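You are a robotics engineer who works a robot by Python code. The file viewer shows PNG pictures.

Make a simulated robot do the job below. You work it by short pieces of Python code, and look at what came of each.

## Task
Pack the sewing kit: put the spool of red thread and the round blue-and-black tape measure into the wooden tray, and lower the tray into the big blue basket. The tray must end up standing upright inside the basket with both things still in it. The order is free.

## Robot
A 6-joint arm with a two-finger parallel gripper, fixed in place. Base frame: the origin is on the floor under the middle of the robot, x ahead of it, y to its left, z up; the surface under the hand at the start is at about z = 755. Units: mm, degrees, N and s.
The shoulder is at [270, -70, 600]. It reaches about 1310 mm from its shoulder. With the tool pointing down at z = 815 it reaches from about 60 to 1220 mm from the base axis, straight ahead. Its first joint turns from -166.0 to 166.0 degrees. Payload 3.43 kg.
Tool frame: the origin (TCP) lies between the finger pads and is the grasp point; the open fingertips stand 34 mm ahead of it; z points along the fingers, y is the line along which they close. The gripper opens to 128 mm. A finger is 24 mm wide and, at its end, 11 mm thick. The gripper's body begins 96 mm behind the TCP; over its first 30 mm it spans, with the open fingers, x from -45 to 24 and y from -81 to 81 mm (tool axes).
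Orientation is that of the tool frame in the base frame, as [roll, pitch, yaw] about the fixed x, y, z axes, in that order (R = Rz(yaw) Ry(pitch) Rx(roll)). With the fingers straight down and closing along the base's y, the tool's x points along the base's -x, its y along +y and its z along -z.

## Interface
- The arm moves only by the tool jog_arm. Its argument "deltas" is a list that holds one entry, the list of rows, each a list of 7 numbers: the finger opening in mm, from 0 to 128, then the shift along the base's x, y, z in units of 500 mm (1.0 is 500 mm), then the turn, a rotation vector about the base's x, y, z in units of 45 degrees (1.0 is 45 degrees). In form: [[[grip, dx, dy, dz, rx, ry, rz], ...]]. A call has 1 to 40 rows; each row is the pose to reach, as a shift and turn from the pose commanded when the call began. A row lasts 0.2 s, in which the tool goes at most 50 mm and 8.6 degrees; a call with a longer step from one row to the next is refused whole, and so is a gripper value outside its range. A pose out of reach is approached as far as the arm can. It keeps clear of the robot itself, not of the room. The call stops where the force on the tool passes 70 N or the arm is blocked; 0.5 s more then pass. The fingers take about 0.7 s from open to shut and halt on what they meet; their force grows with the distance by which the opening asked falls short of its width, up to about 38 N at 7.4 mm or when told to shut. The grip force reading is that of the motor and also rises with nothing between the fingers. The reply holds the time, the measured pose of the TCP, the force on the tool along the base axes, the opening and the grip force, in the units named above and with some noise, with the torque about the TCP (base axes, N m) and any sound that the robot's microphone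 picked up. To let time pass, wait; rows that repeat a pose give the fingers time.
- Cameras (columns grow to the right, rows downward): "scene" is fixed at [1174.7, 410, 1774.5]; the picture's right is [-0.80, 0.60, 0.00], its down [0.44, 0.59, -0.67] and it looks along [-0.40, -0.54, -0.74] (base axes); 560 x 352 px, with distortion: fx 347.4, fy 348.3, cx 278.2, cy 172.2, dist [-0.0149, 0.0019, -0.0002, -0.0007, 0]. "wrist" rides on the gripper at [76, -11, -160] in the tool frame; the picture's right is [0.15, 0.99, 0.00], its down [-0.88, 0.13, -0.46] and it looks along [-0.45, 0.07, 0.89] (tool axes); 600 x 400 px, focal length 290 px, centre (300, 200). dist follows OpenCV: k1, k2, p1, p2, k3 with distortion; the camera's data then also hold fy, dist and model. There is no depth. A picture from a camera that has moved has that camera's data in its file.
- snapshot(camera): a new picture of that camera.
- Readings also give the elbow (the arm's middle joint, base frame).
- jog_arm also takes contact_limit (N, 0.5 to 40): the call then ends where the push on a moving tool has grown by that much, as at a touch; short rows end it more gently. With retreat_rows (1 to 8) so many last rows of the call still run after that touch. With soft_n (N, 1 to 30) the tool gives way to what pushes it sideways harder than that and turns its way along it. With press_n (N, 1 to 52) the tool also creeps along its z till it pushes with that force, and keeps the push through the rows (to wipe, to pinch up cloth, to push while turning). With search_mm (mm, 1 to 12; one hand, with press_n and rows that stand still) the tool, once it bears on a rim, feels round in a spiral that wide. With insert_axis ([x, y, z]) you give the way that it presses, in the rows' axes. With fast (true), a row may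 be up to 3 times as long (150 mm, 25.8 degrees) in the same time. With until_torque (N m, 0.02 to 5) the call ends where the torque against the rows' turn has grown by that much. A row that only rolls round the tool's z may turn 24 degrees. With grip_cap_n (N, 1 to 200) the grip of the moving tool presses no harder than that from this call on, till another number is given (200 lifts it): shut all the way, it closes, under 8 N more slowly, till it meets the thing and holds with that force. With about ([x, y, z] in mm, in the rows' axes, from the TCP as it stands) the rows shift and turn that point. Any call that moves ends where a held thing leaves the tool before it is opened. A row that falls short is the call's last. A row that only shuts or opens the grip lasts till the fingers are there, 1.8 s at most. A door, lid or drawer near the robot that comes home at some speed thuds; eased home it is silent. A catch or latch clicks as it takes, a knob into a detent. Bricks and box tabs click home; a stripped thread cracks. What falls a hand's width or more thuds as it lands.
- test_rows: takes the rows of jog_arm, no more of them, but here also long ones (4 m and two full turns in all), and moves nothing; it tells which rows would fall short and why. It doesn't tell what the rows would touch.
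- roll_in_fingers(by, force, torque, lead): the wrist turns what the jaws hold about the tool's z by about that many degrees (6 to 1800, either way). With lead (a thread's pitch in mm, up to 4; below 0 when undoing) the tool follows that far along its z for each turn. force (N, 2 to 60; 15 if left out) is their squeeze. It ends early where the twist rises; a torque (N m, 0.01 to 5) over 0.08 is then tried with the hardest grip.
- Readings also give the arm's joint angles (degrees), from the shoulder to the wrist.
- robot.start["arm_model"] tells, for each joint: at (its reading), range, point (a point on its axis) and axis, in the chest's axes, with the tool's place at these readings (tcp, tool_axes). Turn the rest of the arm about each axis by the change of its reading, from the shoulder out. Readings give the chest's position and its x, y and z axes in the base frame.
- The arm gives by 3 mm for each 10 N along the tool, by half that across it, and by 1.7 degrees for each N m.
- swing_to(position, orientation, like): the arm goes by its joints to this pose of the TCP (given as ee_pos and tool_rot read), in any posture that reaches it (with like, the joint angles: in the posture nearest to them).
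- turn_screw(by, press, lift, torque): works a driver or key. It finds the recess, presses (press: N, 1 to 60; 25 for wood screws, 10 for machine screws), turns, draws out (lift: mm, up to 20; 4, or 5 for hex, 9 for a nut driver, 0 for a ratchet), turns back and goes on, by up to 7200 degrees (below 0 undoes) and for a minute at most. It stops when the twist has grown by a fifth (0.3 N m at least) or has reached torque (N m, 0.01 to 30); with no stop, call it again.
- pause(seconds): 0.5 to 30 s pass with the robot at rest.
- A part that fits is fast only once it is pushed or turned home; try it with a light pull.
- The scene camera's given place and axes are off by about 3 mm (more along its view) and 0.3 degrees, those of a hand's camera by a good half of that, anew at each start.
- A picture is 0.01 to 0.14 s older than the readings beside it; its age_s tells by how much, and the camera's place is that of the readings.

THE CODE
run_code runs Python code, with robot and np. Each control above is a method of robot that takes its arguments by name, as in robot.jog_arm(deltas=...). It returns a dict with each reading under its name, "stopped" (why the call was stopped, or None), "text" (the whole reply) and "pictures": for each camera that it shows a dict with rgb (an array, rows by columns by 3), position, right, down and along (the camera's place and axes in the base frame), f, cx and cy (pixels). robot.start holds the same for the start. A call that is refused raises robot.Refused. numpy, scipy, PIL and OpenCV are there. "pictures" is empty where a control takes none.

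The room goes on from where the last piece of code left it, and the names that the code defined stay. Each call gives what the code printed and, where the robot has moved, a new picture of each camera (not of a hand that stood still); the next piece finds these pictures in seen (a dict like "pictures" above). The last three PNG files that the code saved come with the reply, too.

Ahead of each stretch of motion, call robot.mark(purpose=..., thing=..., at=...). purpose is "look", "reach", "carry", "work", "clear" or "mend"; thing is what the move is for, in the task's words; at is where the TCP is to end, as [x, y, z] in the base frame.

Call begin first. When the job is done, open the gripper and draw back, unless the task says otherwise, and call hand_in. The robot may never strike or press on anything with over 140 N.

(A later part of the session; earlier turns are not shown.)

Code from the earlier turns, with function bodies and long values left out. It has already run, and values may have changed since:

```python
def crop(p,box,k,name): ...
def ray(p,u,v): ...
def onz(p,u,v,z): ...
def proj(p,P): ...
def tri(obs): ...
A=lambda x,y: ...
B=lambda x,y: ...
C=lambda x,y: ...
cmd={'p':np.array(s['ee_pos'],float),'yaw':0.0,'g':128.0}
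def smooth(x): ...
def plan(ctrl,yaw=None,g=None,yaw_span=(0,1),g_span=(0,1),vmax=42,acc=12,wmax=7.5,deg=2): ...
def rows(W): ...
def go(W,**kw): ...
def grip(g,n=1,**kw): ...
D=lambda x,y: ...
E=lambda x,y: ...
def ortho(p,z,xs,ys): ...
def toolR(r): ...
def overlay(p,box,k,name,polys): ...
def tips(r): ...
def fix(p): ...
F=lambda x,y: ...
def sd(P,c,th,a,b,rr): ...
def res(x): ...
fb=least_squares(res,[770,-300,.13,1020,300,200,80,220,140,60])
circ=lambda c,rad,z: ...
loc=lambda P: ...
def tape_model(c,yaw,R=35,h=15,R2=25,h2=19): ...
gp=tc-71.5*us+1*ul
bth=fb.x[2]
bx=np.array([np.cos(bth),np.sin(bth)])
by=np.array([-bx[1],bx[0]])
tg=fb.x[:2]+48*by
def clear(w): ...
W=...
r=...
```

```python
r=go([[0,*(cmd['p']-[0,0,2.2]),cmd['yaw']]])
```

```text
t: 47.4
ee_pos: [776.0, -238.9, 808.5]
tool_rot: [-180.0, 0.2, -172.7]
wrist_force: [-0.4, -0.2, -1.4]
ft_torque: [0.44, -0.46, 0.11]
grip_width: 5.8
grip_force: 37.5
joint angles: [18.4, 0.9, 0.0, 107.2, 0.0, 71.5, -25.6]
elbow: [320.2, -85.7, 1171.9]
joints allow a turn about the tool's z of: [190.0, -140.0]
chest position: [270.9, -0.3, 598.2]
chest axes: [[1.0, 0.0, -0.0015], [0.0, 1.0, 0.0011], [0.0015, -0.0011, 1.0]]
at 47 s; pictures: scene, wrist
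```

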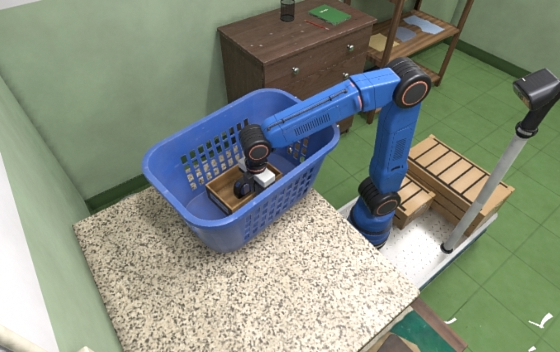

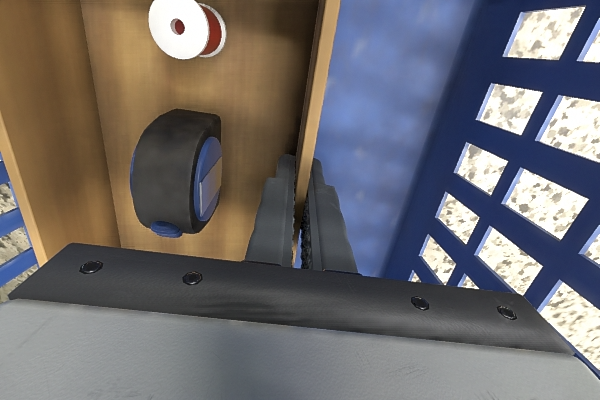

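```python
p=cmd['p'].copy()
robot.mark(purpose='clear',thing='wooden tray',at=[float(p[0]),float(p[1]),1100])
r=go([[g,*p,cmd['yaw']] for g in (13,34)])
r=go(plan([(p[0],p[1],1100)],g=128,g_span=(.45,.95),vmax=40,acc=10))
crop(r['pictures']['scene'] if r['pictures'] else robot.snapshot(camera='scene')['pictures']['scene'],(130,80,350,265),5,'a.png')
```

```text
t: 49.1
ee_pos: [776.4, -239.2, 808.0]
tool_rot: [179.9, 0.2, -172.7]
wrist_force: [0.7, -0.2, -0.1]
mean force: [-0.2, 0.24, -0.73]
ft_torque: [-0.01, 0.01, -0.03]
grip_width: 33.6
grip_force: 0.0
joint angles: [18.4, 1.0, 0.0, 107.2, 0.1, 71.5, -25.7]
elbow: [322.8, -89.4, 1173.5]
joints allow a turn about the tool's z of: [190.0, -140.0]
chest position: [270.9, -0.2, 598.2]
chest axes: [[1.0, 0.0, -0.0015], [0.0, 1.0, 0.0011], [0.0015, -0.0011, 1.0]]
t: 52.2
ee_pos: [779.3, -237.9, 1102.0]
tool_rot: [-180.0, 0.0, -172.8]
wrist_force: [0.7, 0.0, 0.6]
ft_torque: [-0.01, -0.03, -0.02]
grip_width: 128.0
grip_force: 0.1
joint angles: [18.2, 3.6, 0.0, 69.2, -0.1, 107.1, -25.4]
elbow: [350.6, -95.5, 1166.7]
joints allow a turn about the tool's z of: [190.0, -140.0]
chest position: [270.9, -0.3, 598.2]
chest axes: [[1.0, 0.0, -0.0016], [0.0, 1.0, 0.0011], [0.0016, -0.0011, 1.0]]
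at 52 s; pictures: scene, wrist, a.png
```

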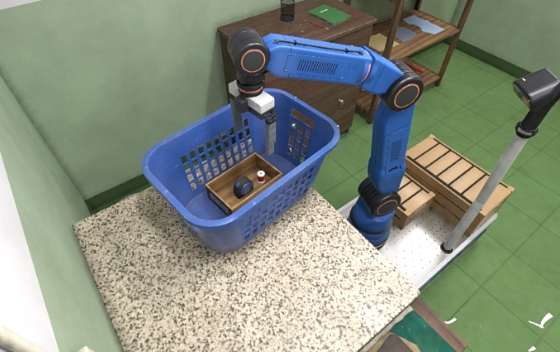

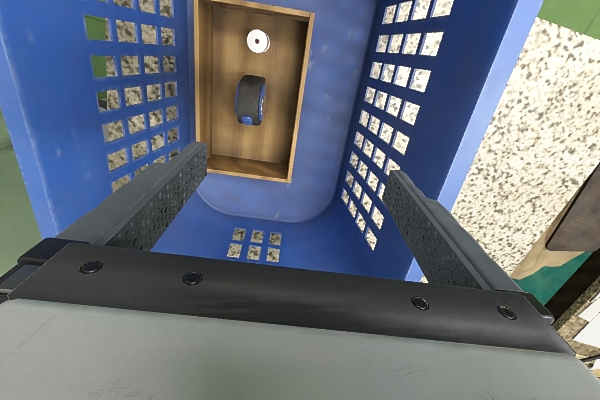

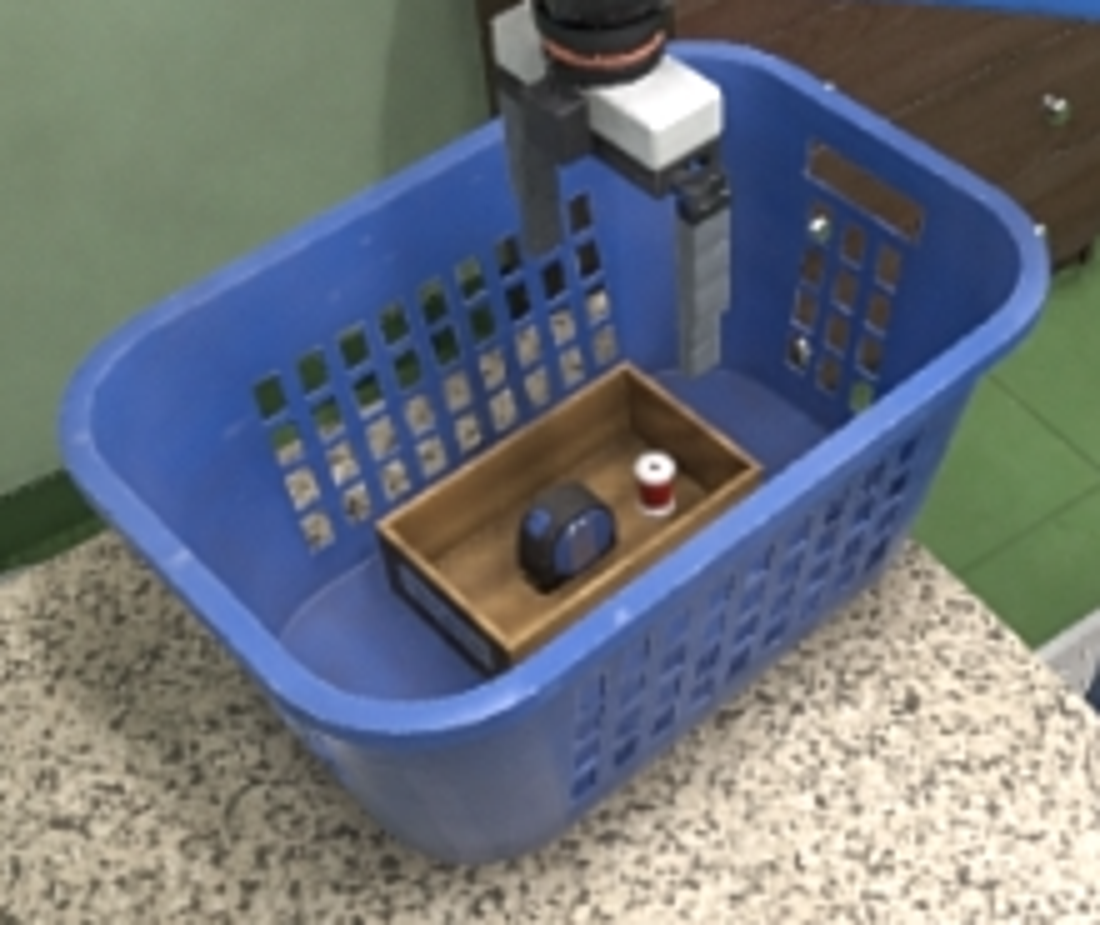

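Request:
hand_in()

```text
Handed in.
```

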